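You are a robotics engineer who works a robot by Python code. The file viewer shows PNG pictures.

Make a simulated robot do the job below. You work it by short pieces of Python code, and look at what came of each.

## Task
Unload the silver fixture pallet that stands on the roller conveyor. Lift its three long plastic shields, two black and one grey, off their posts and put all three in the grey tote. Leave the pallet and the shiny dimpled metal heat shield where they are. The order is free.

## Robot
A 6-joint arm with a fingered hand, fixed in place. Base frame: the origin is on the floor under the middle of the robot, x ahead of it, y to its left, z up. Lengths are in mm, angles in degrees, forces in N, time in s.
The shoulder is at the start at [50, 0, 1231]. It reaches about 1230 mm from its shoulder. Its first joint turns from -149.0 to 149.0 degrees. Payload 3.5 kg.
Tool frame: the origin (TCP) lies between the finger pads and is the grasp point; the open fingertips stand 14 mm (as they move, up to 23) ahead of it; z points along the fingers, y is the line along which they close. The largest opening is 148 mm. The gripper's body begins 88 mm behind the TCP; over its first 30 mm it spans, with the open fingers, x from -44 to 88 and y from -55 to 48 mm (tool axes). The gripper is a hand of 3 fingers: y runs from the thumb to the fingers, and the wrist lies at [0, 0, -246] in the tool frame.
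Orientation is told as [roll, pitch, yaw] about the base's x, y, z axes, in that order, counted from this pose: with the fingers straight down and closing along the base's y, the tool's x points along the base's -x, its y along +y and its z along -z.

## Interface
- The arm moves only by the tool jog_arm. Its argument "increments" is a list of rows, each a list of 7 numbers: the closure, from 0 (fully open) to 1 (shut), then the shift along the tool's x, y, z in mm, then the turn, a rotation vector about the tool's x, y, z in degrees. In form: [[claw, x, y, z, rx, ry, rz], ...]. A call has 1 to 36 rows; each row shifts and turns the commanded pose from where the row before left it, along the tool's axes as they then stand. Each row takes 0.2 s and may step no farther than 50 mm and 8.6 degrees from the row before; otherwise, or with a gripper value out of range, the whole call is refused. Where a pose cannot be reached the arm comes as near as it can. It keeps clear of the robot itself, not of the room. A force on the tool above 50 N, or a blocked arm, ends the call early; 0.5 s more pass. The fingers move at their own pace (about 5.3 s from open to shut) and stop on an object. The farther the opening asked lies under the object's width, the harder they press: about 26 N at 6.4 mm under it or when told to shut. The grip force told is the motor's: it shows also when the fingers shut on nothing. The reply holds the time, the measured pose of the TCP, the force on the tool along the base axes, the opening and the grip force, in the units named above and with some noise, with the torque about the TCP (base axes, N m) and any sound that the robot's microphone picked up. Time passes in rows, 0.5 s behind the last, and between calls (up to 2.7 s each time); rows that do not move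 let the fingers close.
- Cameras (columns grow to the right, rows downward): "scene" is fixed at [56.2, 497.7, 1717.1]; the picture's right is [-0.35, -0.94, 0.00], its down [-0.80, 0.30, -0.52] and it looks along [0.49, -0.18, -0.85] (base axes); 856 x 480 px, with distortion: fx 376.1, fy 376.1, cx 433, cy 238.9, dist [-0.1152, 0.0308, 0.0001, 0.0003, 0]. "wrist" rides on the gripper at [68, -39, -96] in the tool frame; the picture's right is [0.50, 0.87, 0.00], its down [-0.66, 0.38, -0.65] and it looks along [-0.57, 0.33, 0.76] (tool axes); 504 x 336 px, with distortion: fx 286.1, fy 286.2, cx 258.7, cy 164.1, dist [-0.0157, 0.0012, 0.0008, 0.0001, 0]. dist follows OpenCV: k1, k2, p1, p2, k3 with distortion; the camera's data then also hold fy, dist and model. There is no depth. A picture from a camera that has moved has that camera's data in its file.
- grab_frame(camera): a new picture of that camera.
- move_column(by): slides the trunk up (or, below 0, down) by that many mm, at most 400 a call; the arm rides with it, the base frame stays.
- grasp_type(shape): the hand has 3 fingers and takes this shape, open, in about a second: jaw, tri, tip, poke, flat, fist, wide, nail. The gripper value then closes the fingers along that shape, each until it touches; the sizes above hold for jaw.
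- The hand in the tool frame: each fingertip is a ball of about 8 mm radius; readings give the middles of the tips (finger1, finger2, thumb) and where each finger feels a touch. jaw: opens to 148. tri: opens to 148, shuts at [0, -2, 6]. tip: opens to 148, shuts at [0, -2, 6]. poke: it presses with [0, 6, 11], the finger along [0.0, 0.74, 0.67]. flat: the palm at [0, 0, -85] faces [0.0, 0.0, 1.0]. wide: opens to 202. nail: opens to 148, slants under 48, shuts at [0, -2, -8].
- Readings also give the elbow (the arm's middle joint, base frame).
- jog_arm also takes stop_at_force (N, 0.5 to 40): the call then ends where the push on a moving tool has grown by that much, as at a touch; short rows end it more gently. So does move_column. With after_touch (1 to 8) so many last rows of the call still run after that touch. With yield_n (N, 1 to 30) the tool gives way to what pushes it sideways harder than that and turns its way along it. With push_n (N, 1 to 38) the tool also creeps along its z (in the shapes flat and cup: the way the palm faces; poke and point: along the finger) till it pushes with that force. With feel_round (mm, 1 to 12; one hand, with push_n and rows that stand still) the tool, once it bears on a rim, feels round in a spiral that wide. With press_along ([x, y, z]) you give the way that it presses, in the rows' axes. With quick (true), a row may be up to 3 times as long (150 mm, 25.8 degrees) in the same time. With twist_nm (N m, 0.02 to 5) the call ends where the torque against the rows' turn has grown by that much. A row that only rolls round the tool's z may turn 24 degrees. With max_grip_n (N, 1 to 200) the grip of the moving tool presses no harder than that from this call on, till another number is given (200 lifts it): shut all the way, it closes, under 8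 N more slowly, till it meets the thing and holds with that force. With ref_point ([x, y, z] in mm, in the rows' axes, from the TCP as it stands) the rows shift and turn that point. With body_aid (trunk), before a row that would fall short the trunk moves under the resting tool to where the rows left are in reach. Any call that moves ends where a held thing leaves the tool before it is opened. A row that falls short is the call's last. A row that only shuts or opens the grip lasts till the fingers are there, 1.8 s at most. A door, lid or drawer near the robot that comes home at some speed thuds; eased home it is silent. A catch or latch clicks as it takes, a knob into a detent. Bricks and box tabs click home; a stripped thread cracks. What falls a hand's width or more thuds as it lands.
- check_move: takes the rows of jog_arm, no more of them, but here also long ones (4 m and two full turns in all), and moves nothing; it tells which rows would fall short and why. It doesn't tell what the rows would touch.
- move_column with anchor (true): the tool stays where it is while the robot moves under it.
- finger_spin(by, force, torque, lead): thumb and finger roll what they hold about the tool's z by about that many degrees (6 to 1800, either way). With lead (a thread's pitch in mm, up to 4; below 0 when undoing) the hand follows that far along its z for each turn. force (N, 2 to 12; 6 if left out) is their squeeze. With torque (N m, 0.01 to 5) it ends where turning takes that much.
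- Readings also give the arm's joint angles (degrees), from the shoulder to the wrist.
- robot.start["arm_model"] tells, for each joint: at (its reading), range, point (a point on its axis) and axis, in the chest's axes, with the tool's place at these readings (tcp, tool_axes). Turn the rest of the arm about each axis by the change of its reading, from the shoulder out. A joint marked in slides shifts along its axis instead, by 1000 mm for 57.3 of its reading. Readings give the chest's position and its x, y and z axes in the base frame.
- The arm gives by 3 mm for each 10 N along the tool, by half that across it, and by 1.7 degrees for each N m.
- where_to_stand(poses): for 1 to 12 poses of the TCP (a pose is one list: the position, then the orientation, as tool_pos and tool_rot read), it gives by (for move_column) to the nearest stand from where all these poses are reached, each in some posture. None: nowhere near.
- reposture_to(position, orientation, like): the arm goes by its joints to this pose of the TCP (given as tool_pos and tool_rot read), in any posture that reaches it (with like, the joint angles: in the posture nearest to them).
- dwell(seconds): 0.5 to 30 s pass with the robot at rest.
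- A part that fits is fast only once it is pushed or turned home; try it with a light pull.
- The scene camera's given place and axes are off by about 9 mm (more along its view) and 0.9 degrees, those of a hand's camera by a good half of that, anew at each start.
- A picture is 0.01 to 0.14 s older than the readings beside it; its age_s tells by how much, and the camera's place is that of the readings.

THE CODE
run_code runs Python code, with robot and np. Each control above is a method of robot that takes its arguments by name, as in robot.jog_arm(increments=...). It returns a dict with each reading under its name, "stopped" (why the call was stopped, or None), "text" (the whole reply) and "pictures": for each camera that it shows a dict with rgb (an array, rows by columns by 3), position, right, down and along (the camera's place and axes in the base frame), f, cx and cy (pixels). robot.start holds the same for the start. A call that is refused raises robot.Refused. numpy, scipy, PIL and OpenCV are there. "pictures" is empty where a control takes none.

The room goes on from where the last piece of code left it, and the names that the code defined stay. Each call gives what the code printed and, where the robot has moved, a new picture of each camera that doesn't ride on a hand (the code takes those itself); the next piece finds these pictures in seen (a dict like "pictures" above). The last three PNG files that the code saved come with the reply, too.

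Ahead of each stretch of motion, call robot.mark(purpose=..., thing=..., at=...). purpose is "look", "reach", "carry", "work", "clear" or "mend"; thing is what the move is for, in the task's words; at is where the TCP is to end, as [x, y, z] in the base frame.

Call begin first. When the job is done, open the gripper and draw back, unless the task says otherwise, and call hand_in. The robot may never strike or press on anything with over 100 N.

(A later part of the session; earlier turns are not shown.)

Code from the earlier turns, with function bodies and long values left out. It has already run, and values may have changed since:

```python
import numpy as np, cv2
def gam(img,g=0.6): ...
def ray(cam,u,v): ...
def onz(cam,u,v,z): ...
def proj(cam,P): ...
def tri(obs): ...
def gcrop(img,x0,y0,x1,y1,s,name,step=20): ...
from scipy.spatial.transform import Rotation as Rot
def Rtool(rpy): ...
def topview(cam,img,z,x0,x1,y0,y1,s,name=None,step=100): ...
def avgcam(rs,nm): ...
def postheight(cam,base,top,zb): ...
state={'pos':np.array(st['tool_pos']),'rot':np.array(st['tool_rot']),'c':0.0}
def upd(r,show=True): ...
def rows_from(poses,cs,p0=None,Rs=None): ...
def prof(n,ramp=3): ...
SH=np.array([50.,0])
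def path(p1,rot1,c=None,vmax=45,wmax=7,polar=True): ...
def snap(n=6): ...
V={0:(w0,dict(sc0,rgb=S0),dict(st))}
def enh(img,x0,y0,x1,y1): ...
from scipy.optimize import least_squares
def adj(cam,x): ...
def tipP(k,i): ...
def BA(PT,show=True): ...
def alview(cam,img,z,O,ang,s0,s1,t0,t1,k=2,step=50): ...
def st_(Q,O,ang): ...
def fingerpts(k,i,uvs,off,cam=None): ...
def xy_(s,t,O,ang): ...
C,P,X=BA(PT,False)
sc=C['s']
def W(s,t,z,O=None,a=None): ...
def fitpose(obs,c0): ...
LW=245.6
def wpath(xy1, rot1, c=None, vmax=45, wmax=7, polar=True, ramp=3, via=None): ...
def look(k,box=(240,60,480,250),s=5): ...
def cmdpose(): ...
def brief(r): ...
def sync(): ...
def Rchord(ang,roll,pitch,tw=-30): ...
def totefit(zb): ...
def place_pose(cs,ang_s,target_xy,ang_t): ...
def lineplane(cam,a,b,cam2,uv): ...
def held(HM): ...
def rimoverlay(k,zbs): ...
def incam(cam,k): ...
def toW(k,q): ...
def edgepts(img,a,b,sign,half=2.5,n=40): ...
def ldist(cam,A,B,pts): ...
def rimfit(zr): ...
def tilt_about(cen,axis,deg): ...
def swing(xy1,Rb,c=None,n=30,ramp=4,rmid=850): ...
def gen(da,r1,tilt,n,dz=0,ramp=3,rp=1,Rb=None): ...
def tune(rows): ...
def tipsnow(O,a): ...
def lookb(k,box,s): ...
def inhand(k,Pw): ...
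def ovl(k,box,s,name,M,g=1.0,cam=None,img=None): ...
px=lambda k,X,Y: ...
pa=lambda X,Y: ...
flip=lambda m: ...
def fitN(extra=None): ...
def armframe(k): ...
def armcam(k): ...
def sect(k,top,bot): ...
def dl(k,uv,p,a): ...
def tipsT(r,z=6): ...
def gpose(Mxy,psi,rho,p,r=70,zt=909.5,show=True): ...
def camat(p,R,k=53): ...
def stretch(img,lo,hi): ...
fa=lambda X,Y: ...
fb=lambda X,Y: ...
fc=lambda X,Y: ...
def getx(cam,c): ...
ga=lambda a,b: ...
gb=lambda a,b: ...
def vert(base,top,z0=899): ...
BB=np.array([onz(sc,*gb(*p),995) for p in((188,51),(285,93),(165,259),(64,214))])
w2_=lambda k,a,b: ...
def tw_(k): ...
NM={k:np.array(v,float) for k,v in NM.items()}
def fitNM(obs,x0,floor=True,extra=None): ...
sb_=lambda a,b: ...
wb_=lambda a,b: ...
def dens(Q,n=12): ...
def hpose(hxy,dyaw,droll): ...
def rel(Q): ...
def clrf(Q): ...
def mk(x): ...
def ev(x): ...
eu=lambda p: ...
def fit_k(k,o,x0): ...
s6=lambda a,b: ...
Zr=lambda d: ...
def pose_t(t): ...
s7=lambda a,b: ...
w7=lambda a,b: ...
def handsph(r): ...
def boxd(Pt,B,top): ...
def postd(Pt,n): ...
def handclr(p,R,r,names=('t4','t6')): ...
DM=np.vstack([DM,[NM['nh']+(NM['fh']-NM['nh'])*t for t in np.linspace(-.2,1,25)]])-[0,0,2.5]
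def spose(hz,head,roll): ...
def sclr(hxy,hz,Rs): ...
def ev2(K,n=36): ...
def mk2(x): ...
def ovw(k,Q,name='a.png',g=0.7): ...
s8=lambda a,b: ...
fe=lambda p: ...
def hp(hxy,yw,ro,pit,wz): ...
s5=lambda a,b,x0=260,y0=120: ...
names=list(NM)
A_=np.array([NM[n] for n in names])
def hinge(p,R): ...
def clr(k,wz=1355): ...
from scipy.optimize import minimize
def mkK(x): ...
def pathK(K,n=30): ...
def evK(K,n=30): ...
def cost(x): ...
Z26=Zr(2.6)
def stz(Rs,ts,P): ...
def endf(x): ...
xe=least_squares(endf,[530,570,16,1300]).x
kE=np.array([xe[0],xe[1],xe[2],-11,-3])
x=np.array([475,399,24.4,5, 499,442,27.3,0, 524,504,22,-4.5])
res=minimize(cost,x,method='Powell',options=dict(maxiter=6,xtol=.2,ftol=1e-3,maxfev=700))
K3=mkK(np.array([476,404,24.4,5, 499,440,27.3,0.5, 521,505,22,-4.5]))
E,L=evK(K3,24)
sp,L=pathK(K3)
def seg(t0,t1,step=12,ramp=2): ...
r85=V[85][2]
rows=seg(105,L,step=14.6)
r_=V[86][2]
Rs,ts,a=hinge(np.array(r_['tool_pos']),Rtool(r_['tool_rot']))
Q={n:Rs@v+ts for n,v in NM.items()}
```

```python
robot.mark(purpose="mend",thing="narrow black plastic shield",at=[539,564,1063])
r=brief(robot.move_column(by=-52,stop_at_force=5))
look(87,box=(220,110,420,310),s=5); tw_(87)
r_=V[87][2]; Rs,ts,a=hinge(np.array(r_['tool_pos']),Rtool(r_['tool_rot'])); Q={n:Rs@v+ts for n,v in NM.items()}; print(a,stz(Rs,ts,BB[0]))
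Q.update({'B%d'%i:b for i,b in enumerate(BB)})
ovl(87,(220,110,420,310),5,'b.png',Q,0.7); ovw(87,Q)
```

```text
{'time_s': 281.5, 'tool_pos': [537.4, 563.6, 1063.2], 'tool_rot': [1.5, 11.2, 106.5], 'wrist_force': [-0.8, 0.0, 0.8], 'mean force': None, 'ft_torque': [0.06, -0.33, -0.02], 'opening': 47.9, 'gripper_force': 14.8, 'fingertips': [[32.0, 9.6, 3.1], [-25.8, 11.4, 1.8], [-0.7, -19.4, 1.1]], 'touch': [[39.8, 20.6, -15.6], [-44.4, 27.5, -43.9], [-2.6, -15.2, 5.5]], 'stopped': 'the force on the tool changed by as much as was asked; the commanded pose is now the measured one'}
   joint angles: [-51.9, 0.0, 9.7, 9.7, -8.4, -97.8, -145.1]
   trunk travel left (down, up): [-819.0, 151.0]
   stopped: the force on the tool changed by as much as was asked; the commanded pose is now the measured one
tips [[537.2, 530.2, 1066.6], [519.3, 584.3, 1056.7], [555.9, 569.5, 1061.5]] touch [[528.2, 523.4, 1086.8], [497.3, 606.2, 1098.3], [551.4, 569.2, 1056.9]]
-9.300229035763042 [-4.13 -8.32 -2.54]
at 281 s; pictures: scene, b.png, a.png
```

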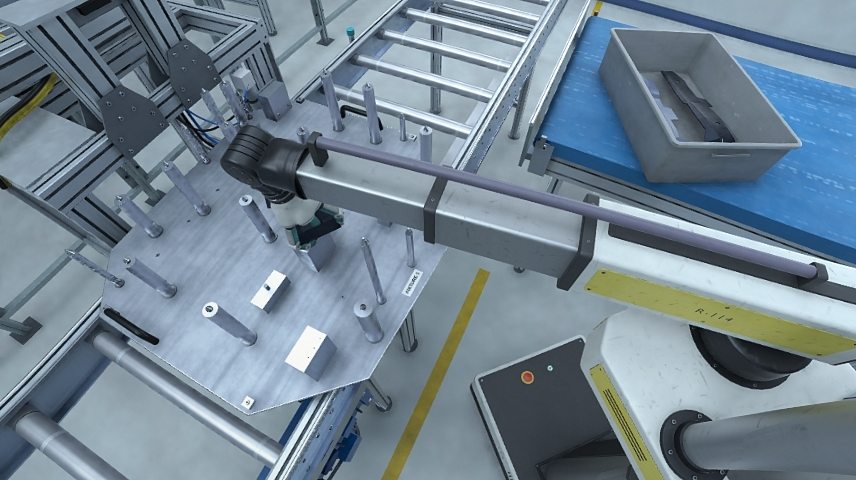

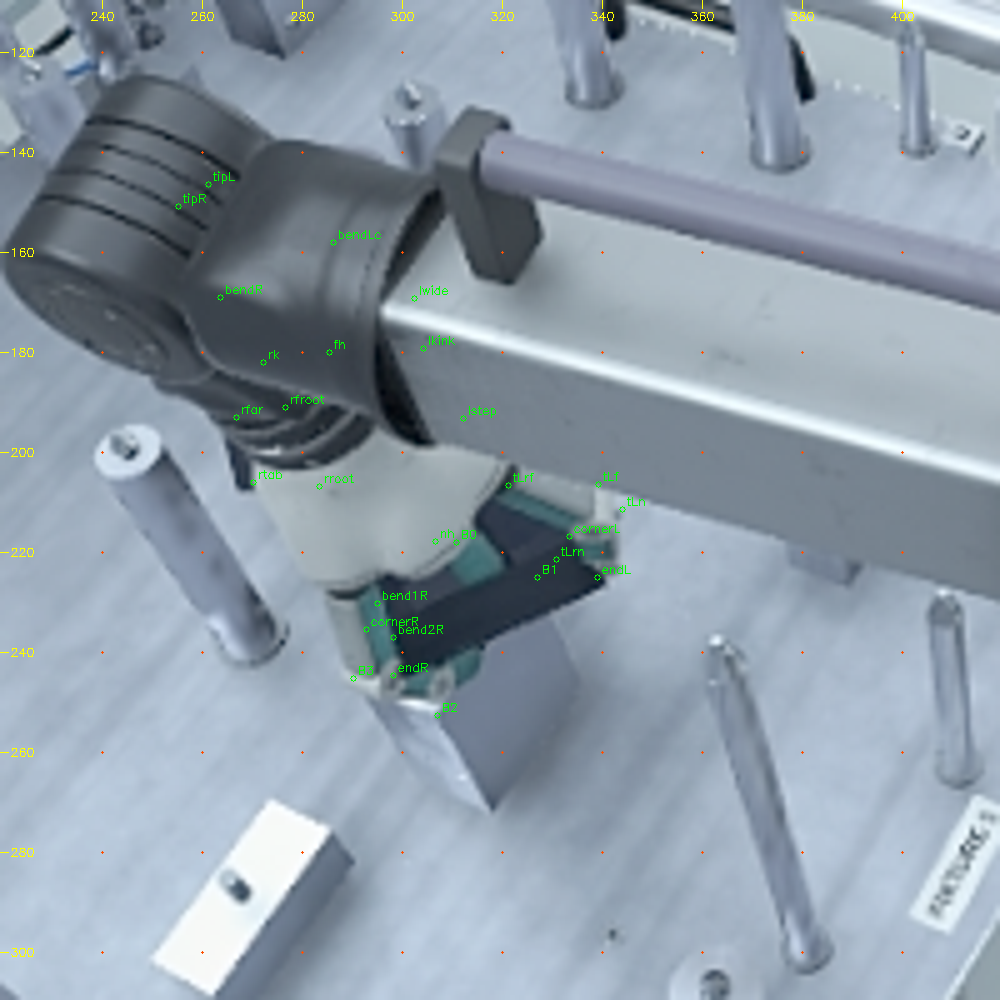

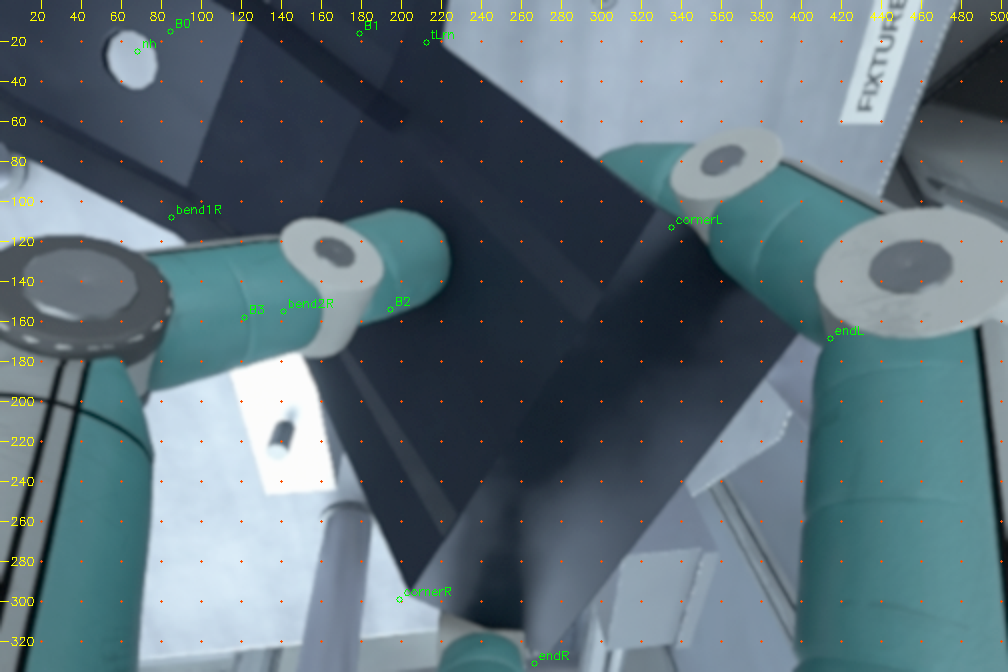

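```python
r=brief(robot.jog_arm(increments=[[0.386,0,0,0,0,0,0]])); state['c']=0.386
look(88,box=(220,110,420,310),s=5); tw_(88)
ovl(88,(220,110,420,310),5,'b.png',Q,0.7); ovw(88,Q)
```

```text
{'time_s': 283.7, 'tool_pos': [537.4, 563.8, 1063.1], 'tool_rot': [2.2, 11.2, 106.7], 'wrist_force': [-0.1, 0.6, 0.5], 'mean force': [-0.1, -0.1, -0.05], 'ft_torque': [-0.01, -0.02, -0.02], 'opening': 126.8, 'gripper_force': 0.0, 'fingertips': [[61.5, 35.6, 6.0], [-60.8, 35.6, 5.8], [-0.5, -70.0, 6.4]], 'touch': None, 'stopped': None}
   joint angles: [-51.7, 0.0, 9.7, 9.8, -8.0, -98.2, -145.3]
   trunk travel left (down, up): [-819.0, 151.0]
tips [[520.7, 494.9, 1070.5], [486.2, 609.8, 1046.9], [604.5, 582.6, 1054.1]] touch []
at 284 s; pictures: scene, b.png, a.png
```

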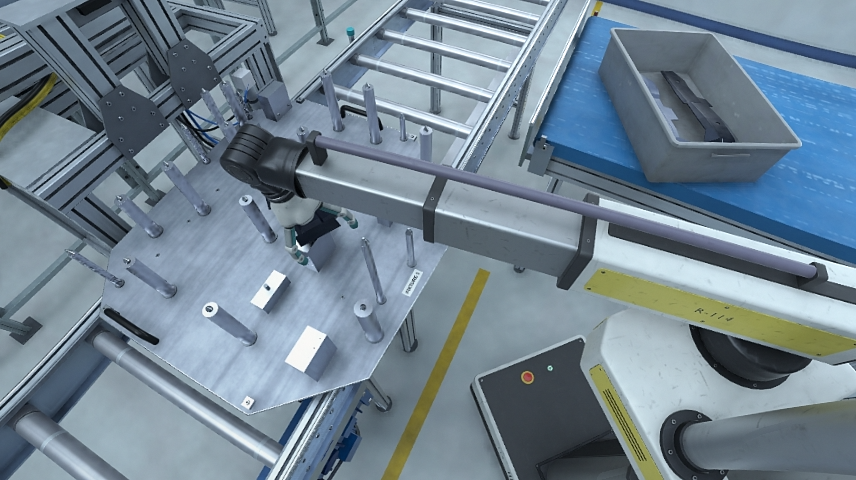

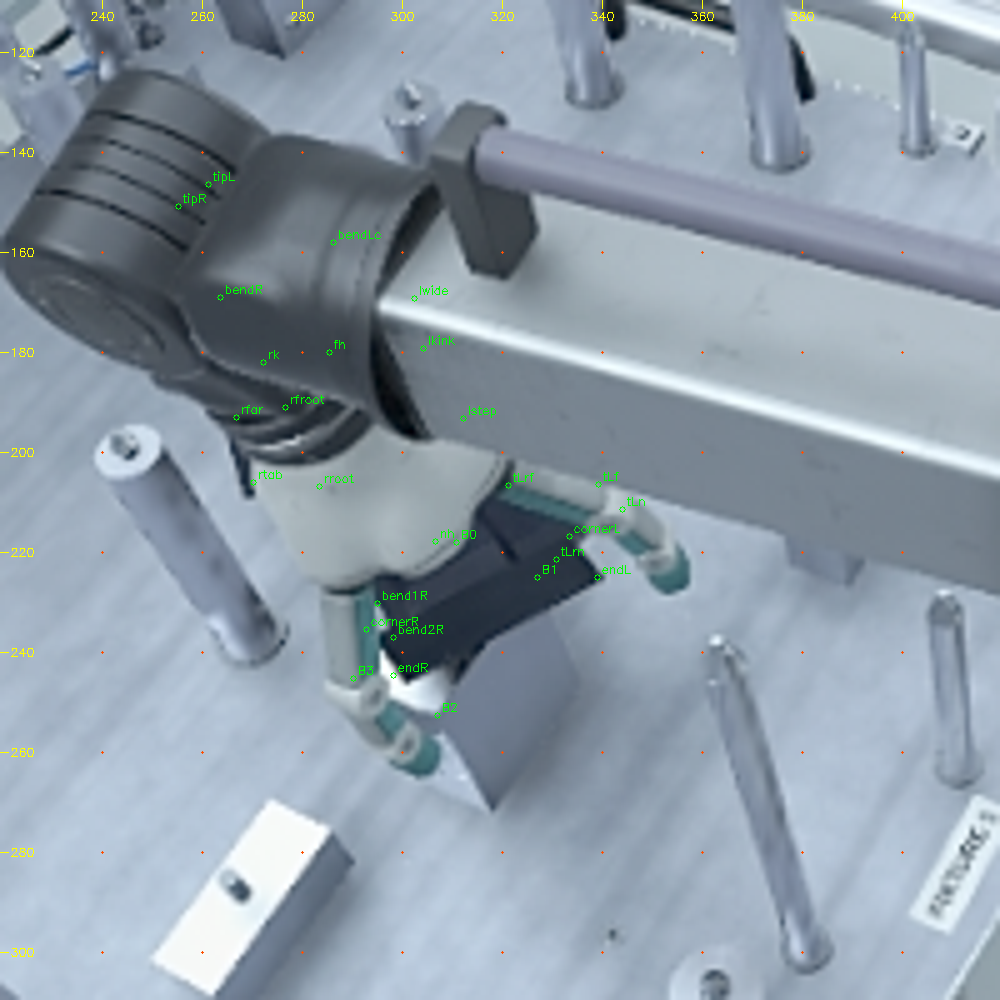

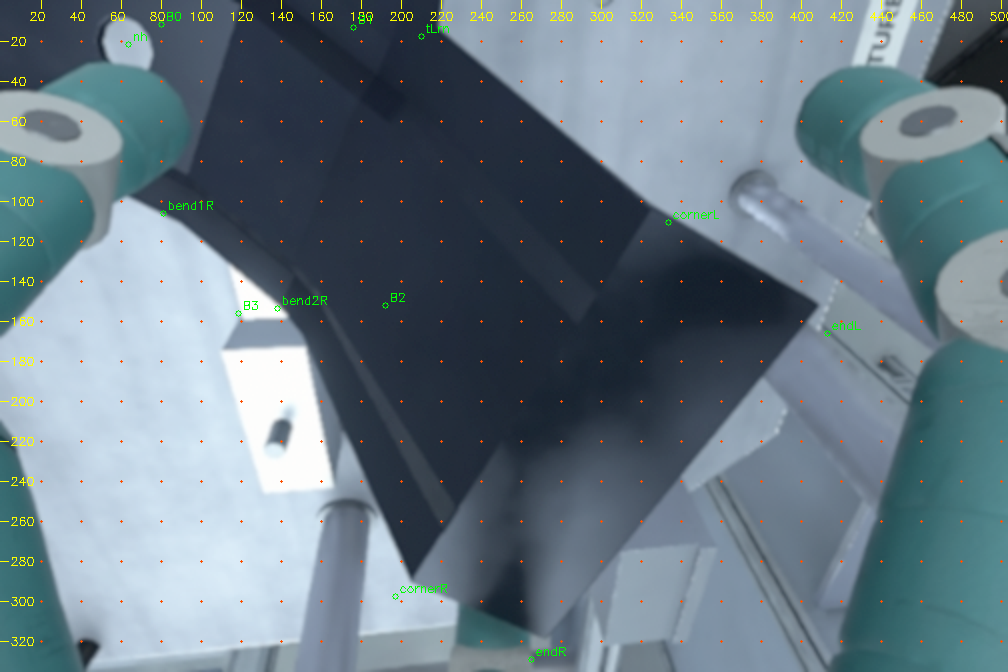

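```python
s5=lambda a,b,x0=220,y0=110:(x0+a/5-.5,y0+b/5-.5)
obs=[('endL',sc,s5(604,577),1),('endR',sc,s5(408,682),1),('rtab',sc,s5(247,497),2),
     ('endL',C[88],wb_(819,305),2),('endR',C[88],wb_(543,638),2),('cornerR',C[88],wb_(413,579),2),('cornerL',C[88],wb_(651,204),2),('nh',C[88],wb_(127,47),2),('tLrn',C[88],wb_(440,35),4)]
x0=np.r_[530,567,1086,Rot.from_euler('ZYX',[15,21,2],degrees=True).as_rotvec(degrees=True)]
Q=fitNM(obs,x0)
def rigid(Q):
    B_=np.array([Q[n] for n in names]); rot_,_=Rot.align_vectors(B_-B_.mean(0),A_-A_.mean(0)); R=rot_.as_matrix(); return R,B_.mean(0)-R@A_.mean(0)
Rs,ts=rigid(Q); print(Rot.from_matrix(Rs@Zr(-2.6)).as_euler('ZYX',degrees=True),stz(Rs,ts,BB[0]))
W_=lambda q:Rs@(Z26.T@np.array(q,float)+NM['nh'])+ts
for k,v in Q.items(): print(k,v.round(0))
# surface points
from scipy.interpolate import interp1d
prof_s=[-157,-125,-63,-21,101,204,254,318,355]; prof_z=[46,49,5,0,0,2,8,27,72]
from matplotlib.path import Path as MPath
```

```text
[ 530.5  569.4 1084.2   -1.4   21.1   17.4] [-0.4 -0.4 -0.7 -0.1 -0.3  0.   0.   0.4  0.  -0.6 -1.2 -0.3  1.1 -0.3  0.8  1.4 -3.5 -0.7  0.3]
yaw,pitch,roll [17.9 21.   1.9]
[15.12 21.07  0.89] [ -5.89 -10.54   0.05]
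endR [ 489.  602. 1094.]
cornerR [ 518.  612. 1086.]
bend2R [ 561.  616. 1018.]
bend1R [597. 625. 996.]
rroot [708. 656. 955.]
rtab [712. 685. 965.]
rfar [786. 700. 935.]
rfroot [801. 678. 917.]
rk [848. 691. 907.]
bendR [911. 714. 902.]
tipR [964. 727. 930.]
tipL [966. 706. 939.]
bendLc [933. 645. 904.]
lwide [872. 603. 906.]
lkink [823. 600. 916.]
lstep [739. 581. 945.]
tLrf [662. 560. 979.]
tLf [ 631.  516. 1001.]
tLn [ 600.  507. 1018.]
tLrn [ 582.  540. 1018.]
cornerL [ 543.  527. 1082.]
endL [ 514.  519. 1090.]
nh [627. 596. 993.]
fh [835. 652. 917.]
Traceback (most recent call last):
  File "code164", line 15, in <module>
    from matplotlib.path import Path as MPath
ModuleNotFoundError: No module named 'matplotlib'
at 284 s; pictures: none, as the robot has not moved
```

```python
NS={n:Z26@(NM[n]-NM['nh']) for n in NM}
outl=[n for n in NM if n not in('nh','fh')]
poly=np.array([NS[n][:2] for n in outl],np.float32)
G=np.array([[s,t,np.interp(s,prof_s,prof_z)] for s in np.arange(-157,358,6) for t in np.arange(-80,66,6) if cv2.pointPolygonTest(poly,(float(s),float(t)),True)>6])
SURF=np.vstack([G,(DM-NM['nh'])@Z26.T])
def WS(Rs,ts): return (SURF@Z26+NM['nh'])@Rs.T+ts
from scipy.spatial import cKDTree
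def hs_clr(p,R,r,T):
    S,tag=handsph(r); Pt=p+S[:,:3]@R.T; d=T.query(Pt)[0]-S[:,3]
    return {str(t):int(round(d[tag==t].min())) for t in dict.fromkeys(tag)}
T=cKDTree(WS(Rs,ts))
sync(); print(state['pos'],state['rot'])
head=14.3; Rg=Rchord(head,1,35,tw=90); pg=W_((50,-4,-3))-Rg@np.array([0,23,-44]); wg=pg-LW*Rg[:,2]; print(pg,wg,np.degrees(np.arctan2(*(wg[:2]-SH)[::-1])))
rows=wpath(pg[:2],Rg,c=0.446,vmax=22,wmax=5.5,ramp=2); print(len(rows))
for (p,R),row in zip(state['plan'],rows): print(p.round(0),hs_clr(p,R,(202*(1-row[0])+16)/2,T))
p0=state['plan'][-1][0]
for z in np.linspace(p0[2],pg[2],8):
    p=np.r_[pg[:2],z]; print(round(z),hs_clr(p,Rg,64,T),handclr(p,Rg,64,('t4','g2','m1','BB')))
```

```text
[ 537.58  564.37 1063.59] [  2.18  11.21 106.71]
[714.32 615.07 949.31] [ 578.68  576.87 1150.46] 47.49581276229407
11
[ 544.  567. 1063.] {'f1': 14, 'f2': 9, 'th': 44, 'body': 54, 'neck': 92, 'wrist': 165, 'cam': 99}
[ 558.  571. 1062.] {'f1': 13, 'f2': 9, 'th': 53, 'body': 55, 'neck': 94, 'wrist': 166, 'cam': 104}
[ 578.  578. 1063.] {'f1': 15, 'f2': 8, 'th': 66, 'body': 57, 'neck': 97, 'wrist': 166, 'cam': 113}
[ 598.  584. 1064.] {'f1': 22, 'f2': 12, 'th': 80, 'body': 59, 'neck': 101, 'wrist': 167, 'cam': 124}
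[ 618.  590. 1068.] {'f1': 35, 'f2': 28, 'th': 95, 'body': 64, 'neck': 106, 'wrist': 168, 'cam': 135}
[ 638.  596. 1072.] {'f1': 44, 'f2': 44, 'th': 110, 'body': 71, 'neck': 112, 'wrist': 169, 'cam': 147}
[ 658.  601. 1078.] {'f1': 56, 'f2': 57, 'th': 126, 'body': 81, 'neck': 119, 'wrist': 170, 'cam': 157}
[ 677.  606. 1085.] {'f1': 69, 'f2': 70, 'th': 144, 'body': 93, 'neck': 126, 'wrist': 172, 'cam': 166}
[ 696.  611. 1094.] {'f1': 82, 'f2': 84, 'th': 161, 'body': 105, 'neck': 135, 'wrist': 173, 'cam': 176}
[ 708.  614. 1100.] {'f1': 92, 'f2': 94, 'th': 174, 'body': 114, 'neck': 140, 'wrist': 173, 'cam': 182}
[ 714.  615. 1103.] {'f1': 97, 'f2': 99, 'th': 180, 'body': 118, 'neck': 143, 'wrist': 174, 'cam': 186}
1103 {'f1': 97, 'f2': 99, 'th': 180, 'body': 118, 'neck': 143, 'wrist': 174, 'cam': 186} {'t4': (168, 'wrist'), 'g2': (98, 'th'), 'm1': (19, 'f2'), 'BB': (108, 'f1'), 'arm_t4': 84, 'arm_t6': 201}
1081 {'f1': 78, 'f2': 80, 'th': 159, 'body': 105, 'neck': 126, 'wrist': 153, 'cam': 170} {'t4': (157, 'wrist'), 'g2': (88, 'th'), 'm1': (19, 'f2'), 'BB': (95, 'f1'), 'arm_t4': 62, 'arm_t6': 179}
1059 {'f1': 60, 'f2': 61, 'th': 138, 'body': 93, 'neck': 110, 'wrist': 131, 'cam': 155} {'t4': (147, 'wrist'), 'g2': (84, 'th'), 'm1': (19, 'f2'), 'BB': (84, 'f1'), 'arm_t4': 40, 'arm_t6': 157}
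1037 {'f1': 43, 'f2': 42, 'th': 118, 'body': 80, 'neck': 95, 'wrist': 110, 'cam': 142} {'t4': (139, 'wrist'), 'g2': (83, 'th'), 'm1': (19, 'f2'), 'BB': (73, 'f1'), 'arm_t4': 18, 'arm_t6': 135}
1015 {'f1': 25, 'f2': 25, 'th': 97, 'body': 64, 'neck': 83, 'wrist': 90, 'cam': 129} {'t4': (134, 'wrist'), 'g2': (83, 'th'), 'm1': (19, 'f2'), 'BB': (62, 'f1'), 'arm_t4': 13, 'arm_t6': 113}
993 {'f1': 12, 'f2': 12, 'th': 76, 'body': 45, 'neck': 70, 'wrist': 69, 'cam': 113} {'t4': (131, 'wrist'), 'g2': (83, 'th'), 'm1': (19, 'f2'), 'BB': (42, 'body'), 'arm_t4': 13, 'arm_t6': 91}
971 {'f1': 11, 'f2': 11, 'th': 56, 'body': 25, 'neck': 57, 'wrist': 50, 'cam': 95} {'t4': (130, 'wrist'), 'g2': (83, 'th'), 'm1': (19, 'f2'), 'BB': (21, 'body'), 'arm_t4': 13, 'arm_t6': 69}
949 {'f1': 1, 'f2': 4, 'th': 35, 'body': 4, 'neck': 41, 'wrist': 31, 'cam': 78} {'t4': (130, 'wrist'), 'g2': (83, 'th'), 'm1': (19, 'f2'), 'BB': (3, 'body'), 'arm_t4': 13, 'arm_t6': 47}
at 284 s; pictures: scene
```

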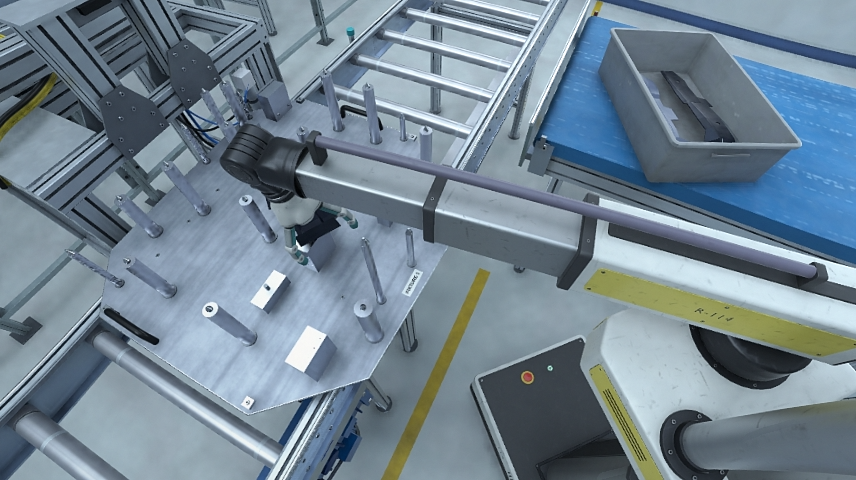

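```python
rows=wpath(pg[:2],Rg,c=0.386,vmax=24,wmax=6,ramp=2); print(len(rows))
for i,row in enumerate(rows): row[0]=0.386 if i<5 else 0.446
print(robot.check_move(increments=rows)['text'][:100])
robot.mark(purpose="reach",thing="narrow black plastic shield",at=[float(v) for v in pg])
r=brief(robot.jog_arm(increments=rows)); state['c']=0.446
look(89,box=(220,110,420,310),s=5); tw_(89)
ovl(89,(220,110,420,310),5,'b.png',Q,0.7); ovw(89,Q)
```

```text
10
every row is in reach
fingertips at the last pose, as now bent (base frame): [[704.0, 549.0, 1076.0]
{'time_s': 286.1, 'tool_pos': [714.5, 615.3, 1102.6], 'tool_rot': [-34.8, -1.0, 104.3], 'wrist_force': [0.1, 0.5, -0.4], 'mean force': None, 'ft_torque': [0.01, 0.02, -0.01], 'opening': 110.6, 'gripper_force': 0.1, 'fingertips': [[54.3, 31.0, 6.1], [-54.6, 31.6, 6.6], [-0.2, -62.8, 5.7]], 'touch': None, 'stopped': None}
   joint angles: [-47.4, 0.0, 9.8, 9.9, -20.2, -60.9, -141.2]
   trunk travel left (down, up): [-819.0, 151.0]
tips [[706.5, 557.6, 1079.0], [679.4, 663.1, 1080.1], [767.7, 628.5, 1133.8]] touch []
at 286 s; pictures: scene, b.png, a.png
```

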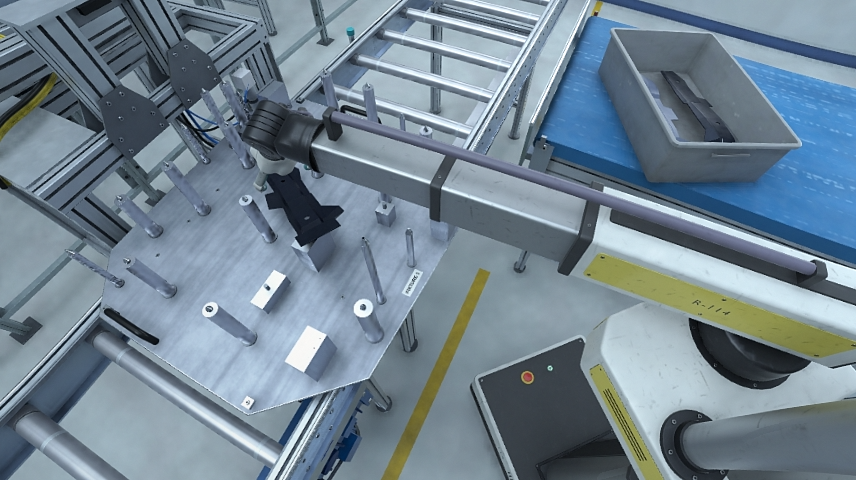

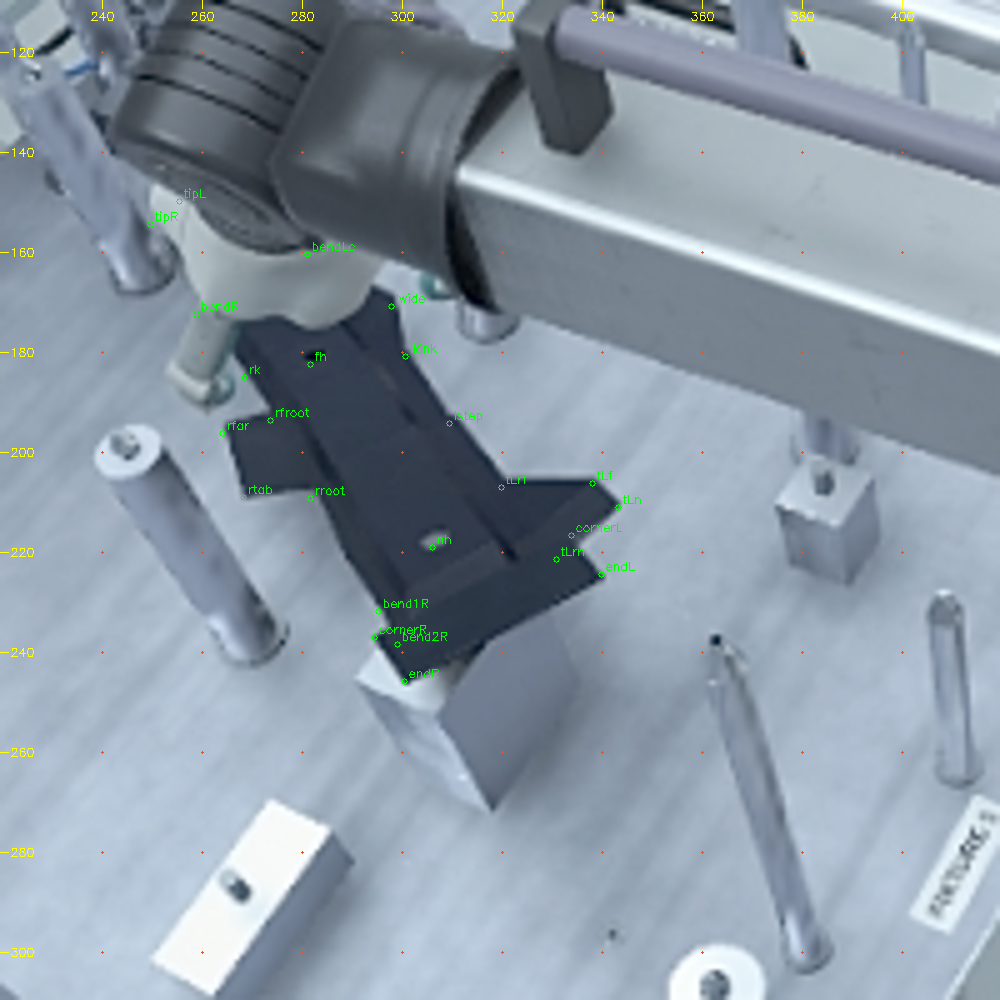

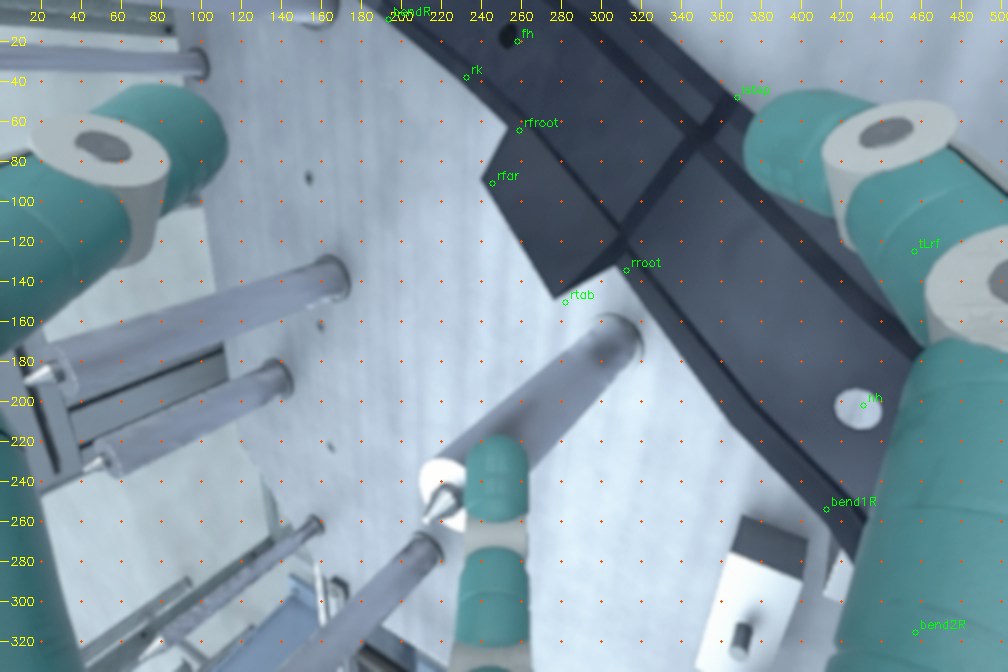

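```python
obs=[('endL',sc,s5(604,577),1),('endR',sc,s5(407,683),1),('rtab',sc,s5(244,498),1),('rfar',sc,s5(222,424),1),('rroot',sc,s5(311,488),1),('nh',sc,s5(434,541),1),('fh',sc,s5(315,355),1),('tLf',sc,s5(596,479),1),('tLn',sc,s5(621,505),1),('tLrf',sc,s5(503,479),1.5),('lwide',sc,s5(398,298),1.5),
     ('endL',C[88],wb_(819,305),3),('endR',C[88],wb_(543,638),3),('cornerR',C[88],wb_(413,579),3),('cornerL',C[88],wb_(651,204),3),('nh',C[88],wb_(127,47),2),
     ('nh',C[89],wb_(858,409),1),('fh',C[89],wb_(508,38),1),('rtab',C[89],wb_(555,299),1),('rfar',C[89],wb_(481,179),1),('rroot',C[89],wb_(615,266),1),('rfroot',C[89],wb_(508,123),1)]
Q=fitNM(obs,x0); Rs,ts=rigid(Q); print(Rot.from_matrix(Rs@Zr(-2.6)).as_euler('ZYX',degrees=True),stz(Rs,ts,BB[0]))
ovl(89,(220,110,420,310),5,'b.png',Q,0.7); ovw(89,Q)
def onsh(cam,uv,z):
    o,d=ray(cam,*uv); a=stz(Rs,ts,o); b=stz(Rs,ts,o+d)-a; return (a+b*(z-a[2])/b[2]).round(1)
for uv in[(615,266),(670,343),(730,425),(800,495),(850,553)]: print('R',onsh(C[89],wb_(*uv),-4))
for uv in[(680,52),(745,108)]: print('L',onsh(C[89],wb_(*uv),-4))
for uv in[(311,488),(345,552),(375,600)]: print('Rs',onsh(sc,s5(*uv),-4))
for uv in[(452,417),(480,451),(503,479)]: print('Ls',onsh(sc,s5(*uv),-4))
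for n,a,b in[('nh',(858,409),(434,541)),('rroot',(615,266),(311,488)),('rtab',(555,299),(244,498)),('fh',(508,38),(315,355))]:
    P,e=tri([w2_(89,*a),(sc,*s5(*b))]); print(n,P,e,stz(Rs,ts,P).round(1))
print(tri([w2_(89,858,409),w2_(88,127,47)]))
gcrop((255*(V[89][0]['rgb']/255.)**0.5).astype(np.uint8),220,0,504,300,3,'c.png',20)
```

```text
[ 530.8  569.2 1084.3   -0.4   20.2   16.9] [-0.2  0.  -0.6 -0.6 -0.8 -2.2 -0.8 -0.6 -0.9  0.3 -0.8  0.3 -1.5 -0.4 -0.9  0.5 -0.6  0.3 -0.5  0.6 -1.1 -0.3 -0.3 -0.1 -0.3 -0.3 -1.2  0.1  1.  -0.5 -2.   0.6  0.4 -2.4  0.1 -1.7  1.2  0.3  0.8
  0.   2.3  0.8  1.1  1.2  5.6]
yaw,pitch,roll [17.6 20.   2.7]
[14.8  20.07  1.79] [ -6.84 -10.6   -2.08]
R [104.7  38.8  -4. ]
R [61.3 41.4 -4. ]
R [20.7 43.3 -4. ]
R [-13.3  38.8  -4. ]
R [-36.7  37.8  -4. ]
L [144.7 -42.8  -4. ]
L [105.5 -42.9  -4. ]
Rs [104.5  34.2  -4. ]
Rs [32.8 35.4 -4. ]
Rs [-17.5  34.6  -4. ]
Ls [109.3 -45.2  -4. ]
Ls [ 64.8 -46.1  -4. ]
Ls [ 30.4 -46.7  -4. ]
nh [627.7 595.3 996.6] [1.4, 1.4] [-1.4 -0.6  1.3]
rroot [712.1 655.3 959.3] [1.9, 1.9] [102.4  35.8  -1.6]
rtab [715.2 688.2 963.1] [2.3, 2.3] [111.8  67.    4.9]
fh [834.9 649.2 924.3] [2.3, 2.3] [224.5  -1.2   6.9]
(array([627.3, 595.9, 994.6]), [1.4, 1.4])
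at 286 s; pictures: b.png, a.png, c.png
```

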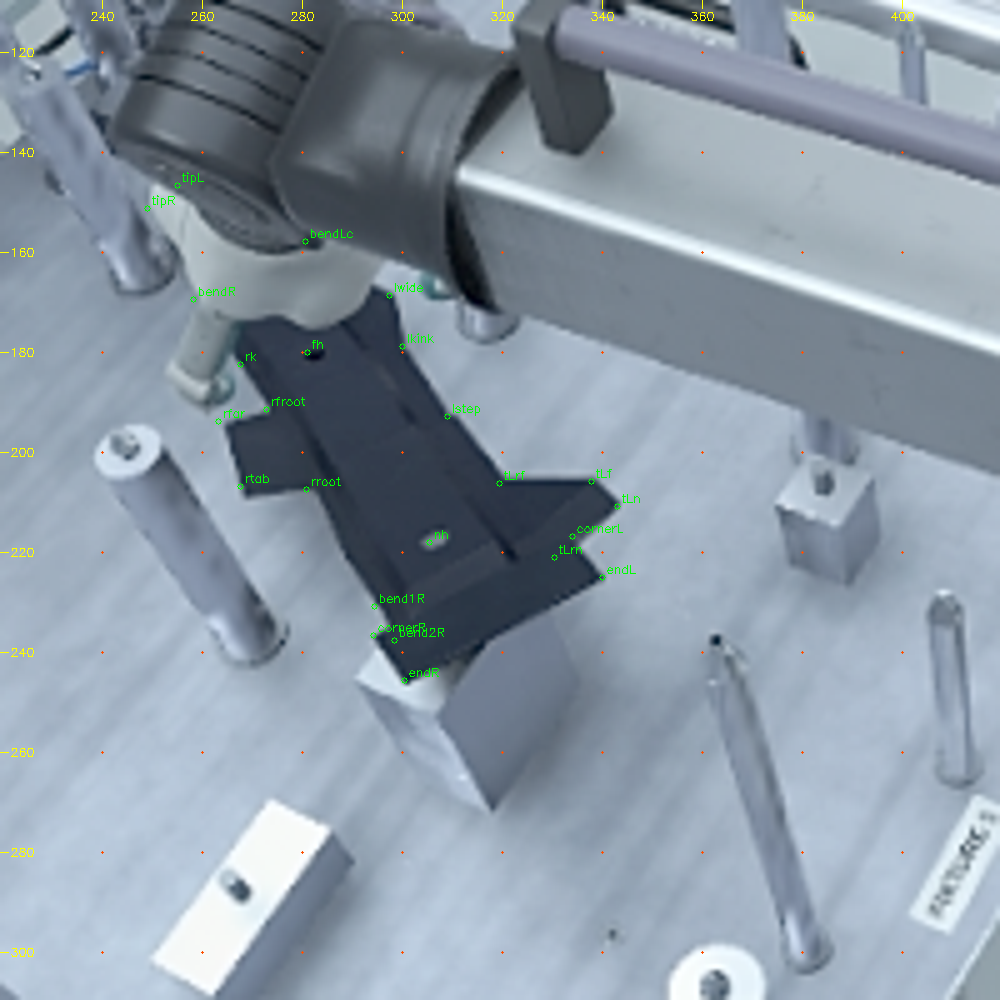

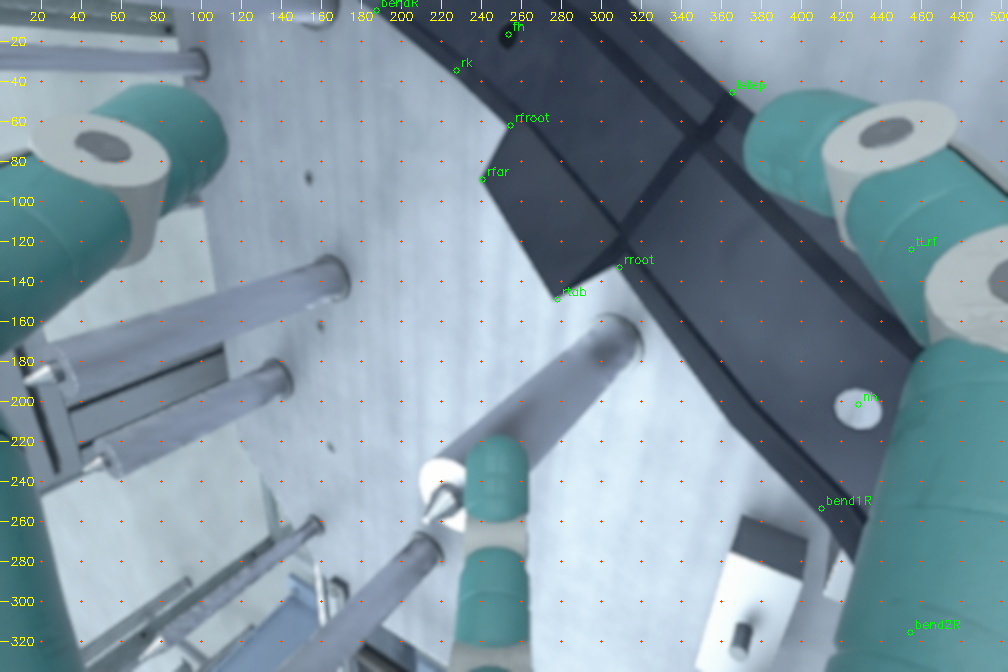

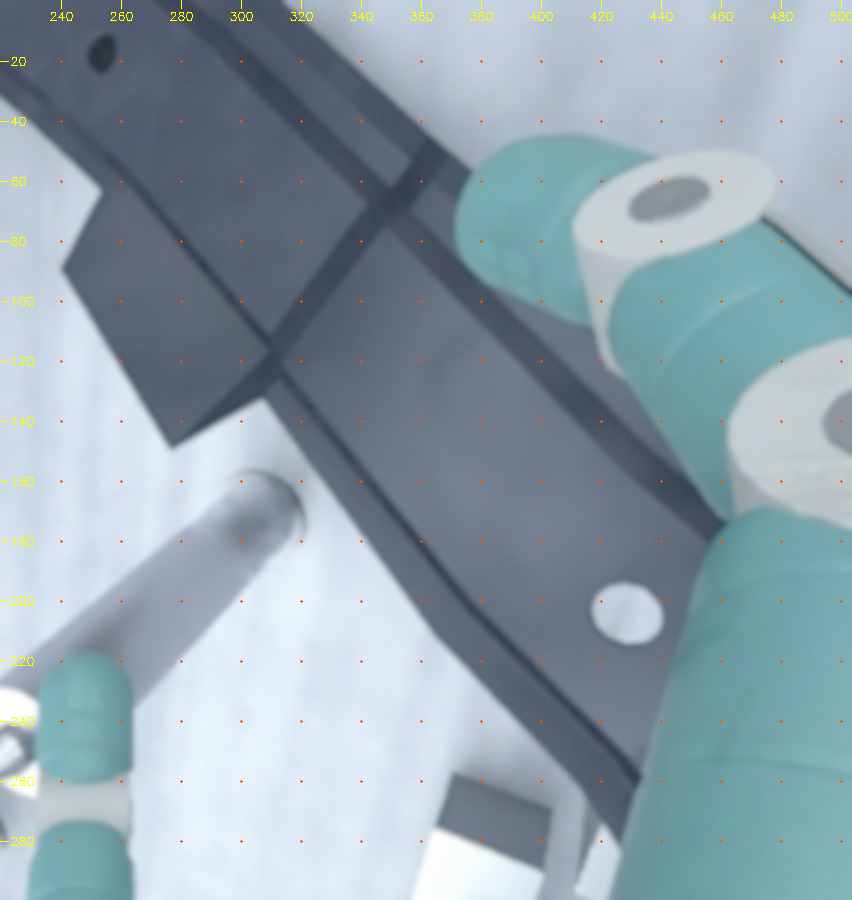

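```python
sync(); Rn=Rtool(state['rot']); T=cKDTree(WS(Rs,ts))
for dz in(-100,-120,-135,-140,-145,-150):
    p=state['pos']+[0,0,dz]; print(dz,'crook',stz(Rs,ts,p+Rn@[0,23,-44]).round(1),'tips',[stz(Rs,ts,p+Rn@np.array(t)).round(0).tolist() for t in state['r']['fingertips']],hs_clr(p,Rn,63,T))
print(tri([w2_(89,730,425),(sc,*s5(345,552))]),stz(Rs,ts,tri([w2_(89,730,425),(sc,*s5(345,552))])[0]))
r=brief(robot.move_column(by=-135,stop_at_force=2.5))
look(90,box=(220,110,420,310),s=5); tw_(90)
ovl(90,(220,110,420,310),5,'b.png',Q,0.7); ovw(90,Q)
```

```text
-100 crook [30.7 -2.9 44.2] tips [[67.0, -58.0, 10.0], [67.0, 51.0, 8.0], [121.0, -2.0, 86.0]] {'f1': 15, 'f2': 13, 'th': 80, 'body': 52, 'neck': 75, 'wrist': 78, 'cam': 120}
-120 crook [37.5 -3.4 25.5] tips [[74.0, -58.0, -9.0], [74.0, 51.0, -11.0], [127.0, -3.0, 67.0]] {'f1': 9, 'f2': 9, 'th': 61, 'body': 33, 'neck': 64, 'wrist': 60, 'cam': 103}
-135 crook [42.7 -3.9 11.4] tips [[79.0, -59.0, -23.0], [79.0, 50.0, -25.0], [133.0, -3.0, 53.0]] {'f1': 9, 'f2': 10, 'th': 47, 'body': 19, 'neck': 55, 'wrist': 47, 'cam': 91}
-140 crook [44.4 -4.   6.7] tips [[81.0, -59.0, -28.0], [81.0, 50.0, -30.0], [134.0, -4.0, 49.0]] {'f1': 6, 'f2': 7, 'th': 42, 'body': 15, 'neck': 52, 'wrist': 42, 'cam': 87}
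-145 crook [46.1 -4.2  2. ] tips [[82.0, -59.0, -33.0], [83.0, 50.0, -35.0], [136.0, -4.0, 44.0]] {'f1': 4, 'f2': 5, 'th': 38, 'body': 10, 'neck': 47, 'wrist': 38, 'cam': 83}
-150 crook [47.8 -4.3 -2.7] tips [[84.0, -59.0, -37.0], [85.0, 50.0, -39.0], [138.0, -4.0, 39.0]] {'f1': 2, 'f2': 4, 'th': 33, 'body': 6, 'neck': 43, 'wrist': 34, 'cam': 79}
(array([638.3, 637. , 994.3]), [1.6, 1.6]) [18.99 37.16  5.12]
{'time_s': 295.1, 'tool_pos': [715.7, 615.9, 968.1], 'tool_rot': [-35.0, -1.0, 104.2], 'wrist_force': [-0.4, -0.3, 0.0], 'mean force': None, 'ft_torque': [0.0, 0.03, -0.06], 'opening': 110.6, 'gripper_force': 0.0, 'fingertips': [[55.3, 32.8, 5.9], [-53.7, 31.5, 5.6], [-0.1, -64.1, 5.9]], 'touch': None, 'stopped': None}
   joint angles: [-47.5, 0.0, 9.8, 9.9, -20.2, -60.9, -141.1]
   trunk travel left (down, up): [-684.0, 286.0]
tips [[706.4, 556.9, 943.5], [680.5, 662.8, 946.4], [770.0, 629.2, 1000.0]] touch []
at 295 s; pictures: scene, b.png, a.png
```

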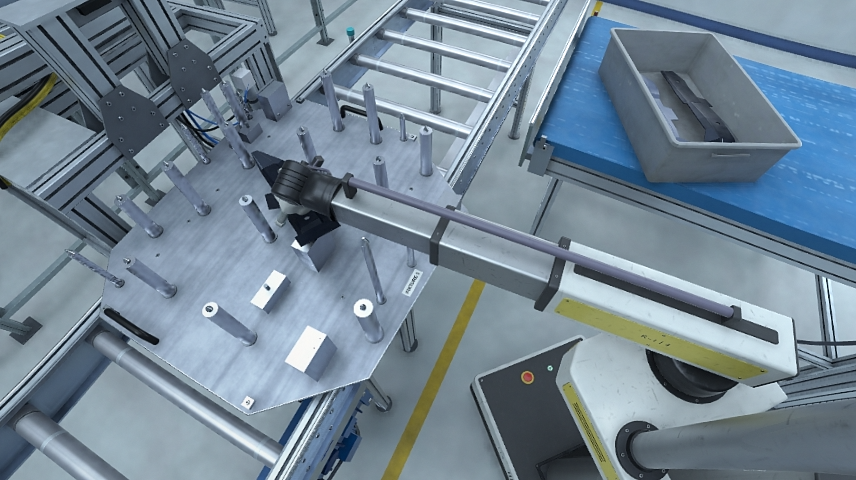

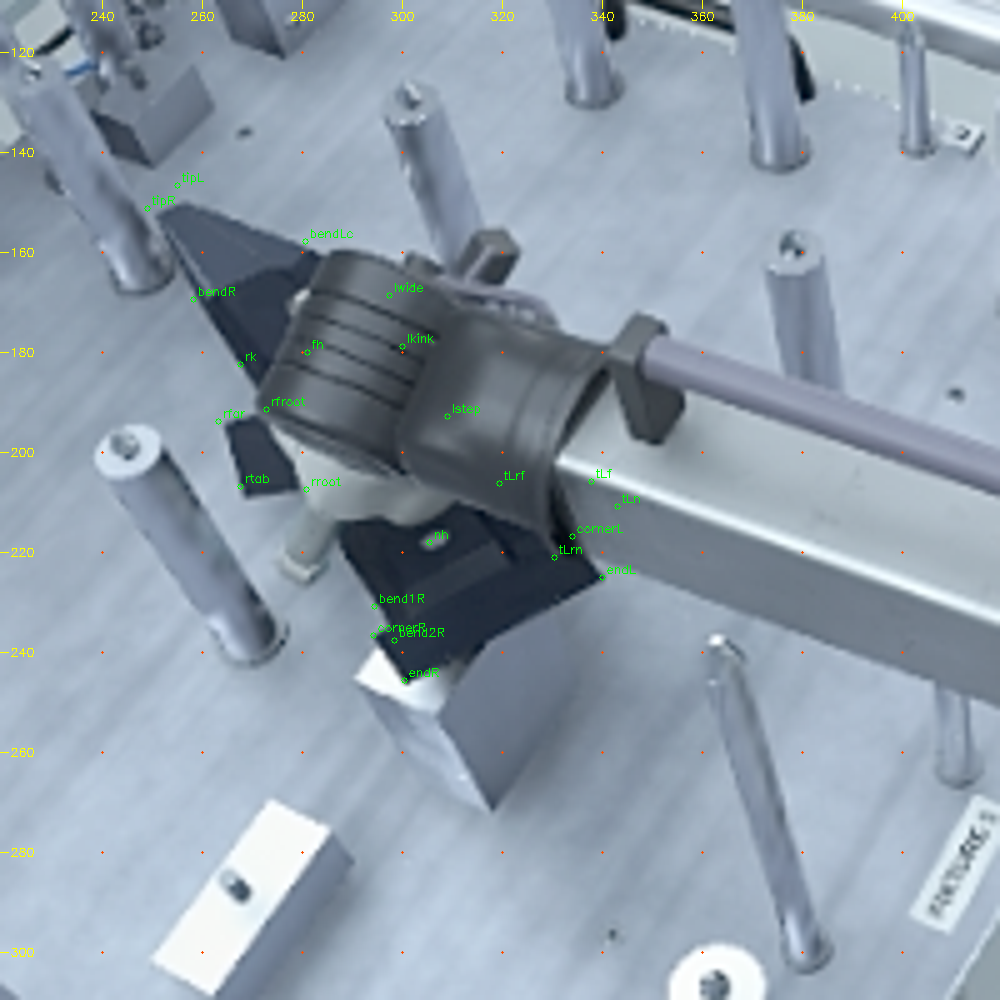

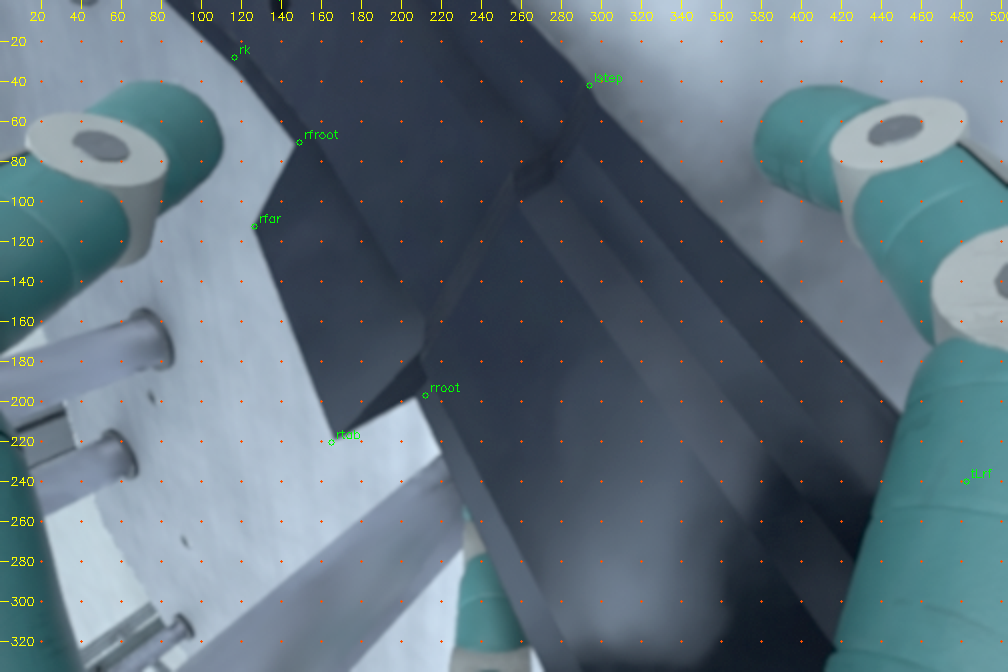

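```python
def plane(cam,a,b):
    o,d1=ray(cam,*a);_,d2=ray(cam,*b); n=np.cross(d1,d2); return o,n/np.linalg.norm(n)
def hit(pl,cam,uv):
    o,d=ray(cam,*uv); return o+d*((pl[0]-o)@pl[1])/(d@pl[1])
pL=plane(C[90],wb_(612,112),wb_(903,410)); pR=plane(C[90],wb_(417,399),wb_(546,667))
for uv in[(311,488),(328,520),(345,552)]: P=hit(pR,sc,s5(*uv)); print('R sc',stz(Rs,ts,P).round(1),inhand(90,P).round(1))
for uv in[(615,266),(670,343),(730,425)]: P=hit(pR,C[89],wb_(*uv)); print('R w',stz(Rs,ts,P).round(1),inhand(90,P).round(1))
for uv in[(452,417),(480,451),(503,479)]: P=hit(pL,sc,s5(*uv)); print('L sc',stz(Rs,ts,P).round(1),inhand(90,P).round(1))
for uv in[(745,108)]: P=hit(pL,C[89],wb_(*uv)); print('L w',stz(Rs,ts,P).round(1),inhand(90,P).round(1))
for n,a,b in[('rroot',(615,266),(417,399)),('rtab',(555,299),(333,438)),('rfroot',(508,123),(296,145)),('rfar',(481,179),(252,227))]:
    P,e=tri([w2_(89,*a),w2_(90,*b)]); print(n,e,stz(Rs,ts,P).round(1),inhand(90,P).round(1))
```

```text
R sc [91.5 34.5  2.9] [-37.6   2.9  -0.2]
R sc [53.6 35.2  3.8] [-38.1  23.8 -31.8]
R sc [18.1 35.8  4.6] [-38.6  43.5 -61.4]
R w [102.1  36.4   1.1] [-39.5  -1.7   9.4]
R w [59.9 39.3  0.4] [-42.2  23.  -24.7]
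R w [20.1 41.1  0.4] [-43.9  45.8 -57.4]
L sc [104.3 -44.7  -1.3] [41.5 -0.4 13.5]
L sc [ 57.4 -45.2   0.2] [ 42.3  25.2 -25.8]
L sc [ 21.5 -45.6   1.2] [ 42.8  44.9 -55.9]
L w [109.1 -42.2 -10.8] [39.   4.6 22.8]
rroot [0.6, 0.6] [101.3  36.4   1.2] [-39.5  -1.3   8.7]
rtab [0.0, 0.0] [111.   66.9   9. ] [-69.9 -13.5  12. ]
rfroot [1.1, 1.1] [204.4  34.2  -1.4] [-37.8 -58.2  94.8]
rfar [0.0, 0.0] [190.   59.8  10.2] [-63.2 -59.7  76.1]
at 295 s; pictures: none, as the robot has not moved
```

```python
r=brief(robot.move_column(by=-10,stop_at_force=2.5))
r=brief(robot.jog_arm(increments=[[0.88,0,0,0,0,0,0]],max_grip_n=15)); state['c']=0.88
look(91,box=(220,110,420,310),s=5); tw_(91)
ovl(91,(220,110,420,310),5,'b.png',Q,0.7); ovw(91,Q)
print([None if t is None else stz(Rs,ts,toW(91,np.array(t))).round(1) for t in (r.get('touch') or [])])
```

```text
{'time_s': 296.2, 'tool_pos': [714.6, 615.0, 958.8], 'tool_rot': [-35.0, -1.0, 104.2], 'wrist_force': [-0.1, -0.6, 0.6], 'mean force': None, 'ft_torque': [-0.02, 0.04, 0.01], 'opening': 110.6, 'gripper_force': 0.0, 'fingertips': [[55.9, 31.9, 6.0], [-53.7, 31.5, 5.6], [-0.1, -64.1, 5.9]], 'touch': [[42.2, 33.4, -60.0], None, None], 'stopped': None}
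   joint angles: [-47.5, 0.0, 9.8, 9.9, -20.2, -60.9, -141.1]
   trunk travel left (down, up): [-674.0, 296.0]
{'time_s': 298.7, 'tool_pos': [716.6, 615.8, 956.9], 'tool_rot': [-33.9, -0.9, 104.1], 'wrist_force': [6.2, 3.5, 22.0], 'mean force': [1.26, 0.86, 9.25], 'ft_torque': [-0.31, 0.85, -0.06], 'opening': 41.0, 'gripper_force': 15.1, 'fingertips': [[30.0, 9.8, 1.7], [-22.6, 7.2, 1.1], [0.5, -18.8, 3.8]], 'touch': [[43.3, 27.8, -53.8], [-39.9, 26.5, -52.2], [-0.2, -12.3, 4.1]], 'stopped': None}
   joint angles: [-47.3, 0.0, 10.0, 10.0, -19.5, -61.8, -141.6]
   trunk travel left (down, up): [-674.0, 296.0]
tips [[716.9, 585.1, 949.6], [705.9, 636.5, 952.3], [733.9, 619.5, 964.2]] touch [[675.8, 560.4, 985.4], [657.4, 641.6, 986.1], [728.7, 619.0, 960.4]]
[array([ 37.7, -46.5,   5.1]), array([40.3, 36.7,  4.1]), array([108.4,  -3.4,   2.9])]
at 299 s; pictures: scene, b.png, a.png
```

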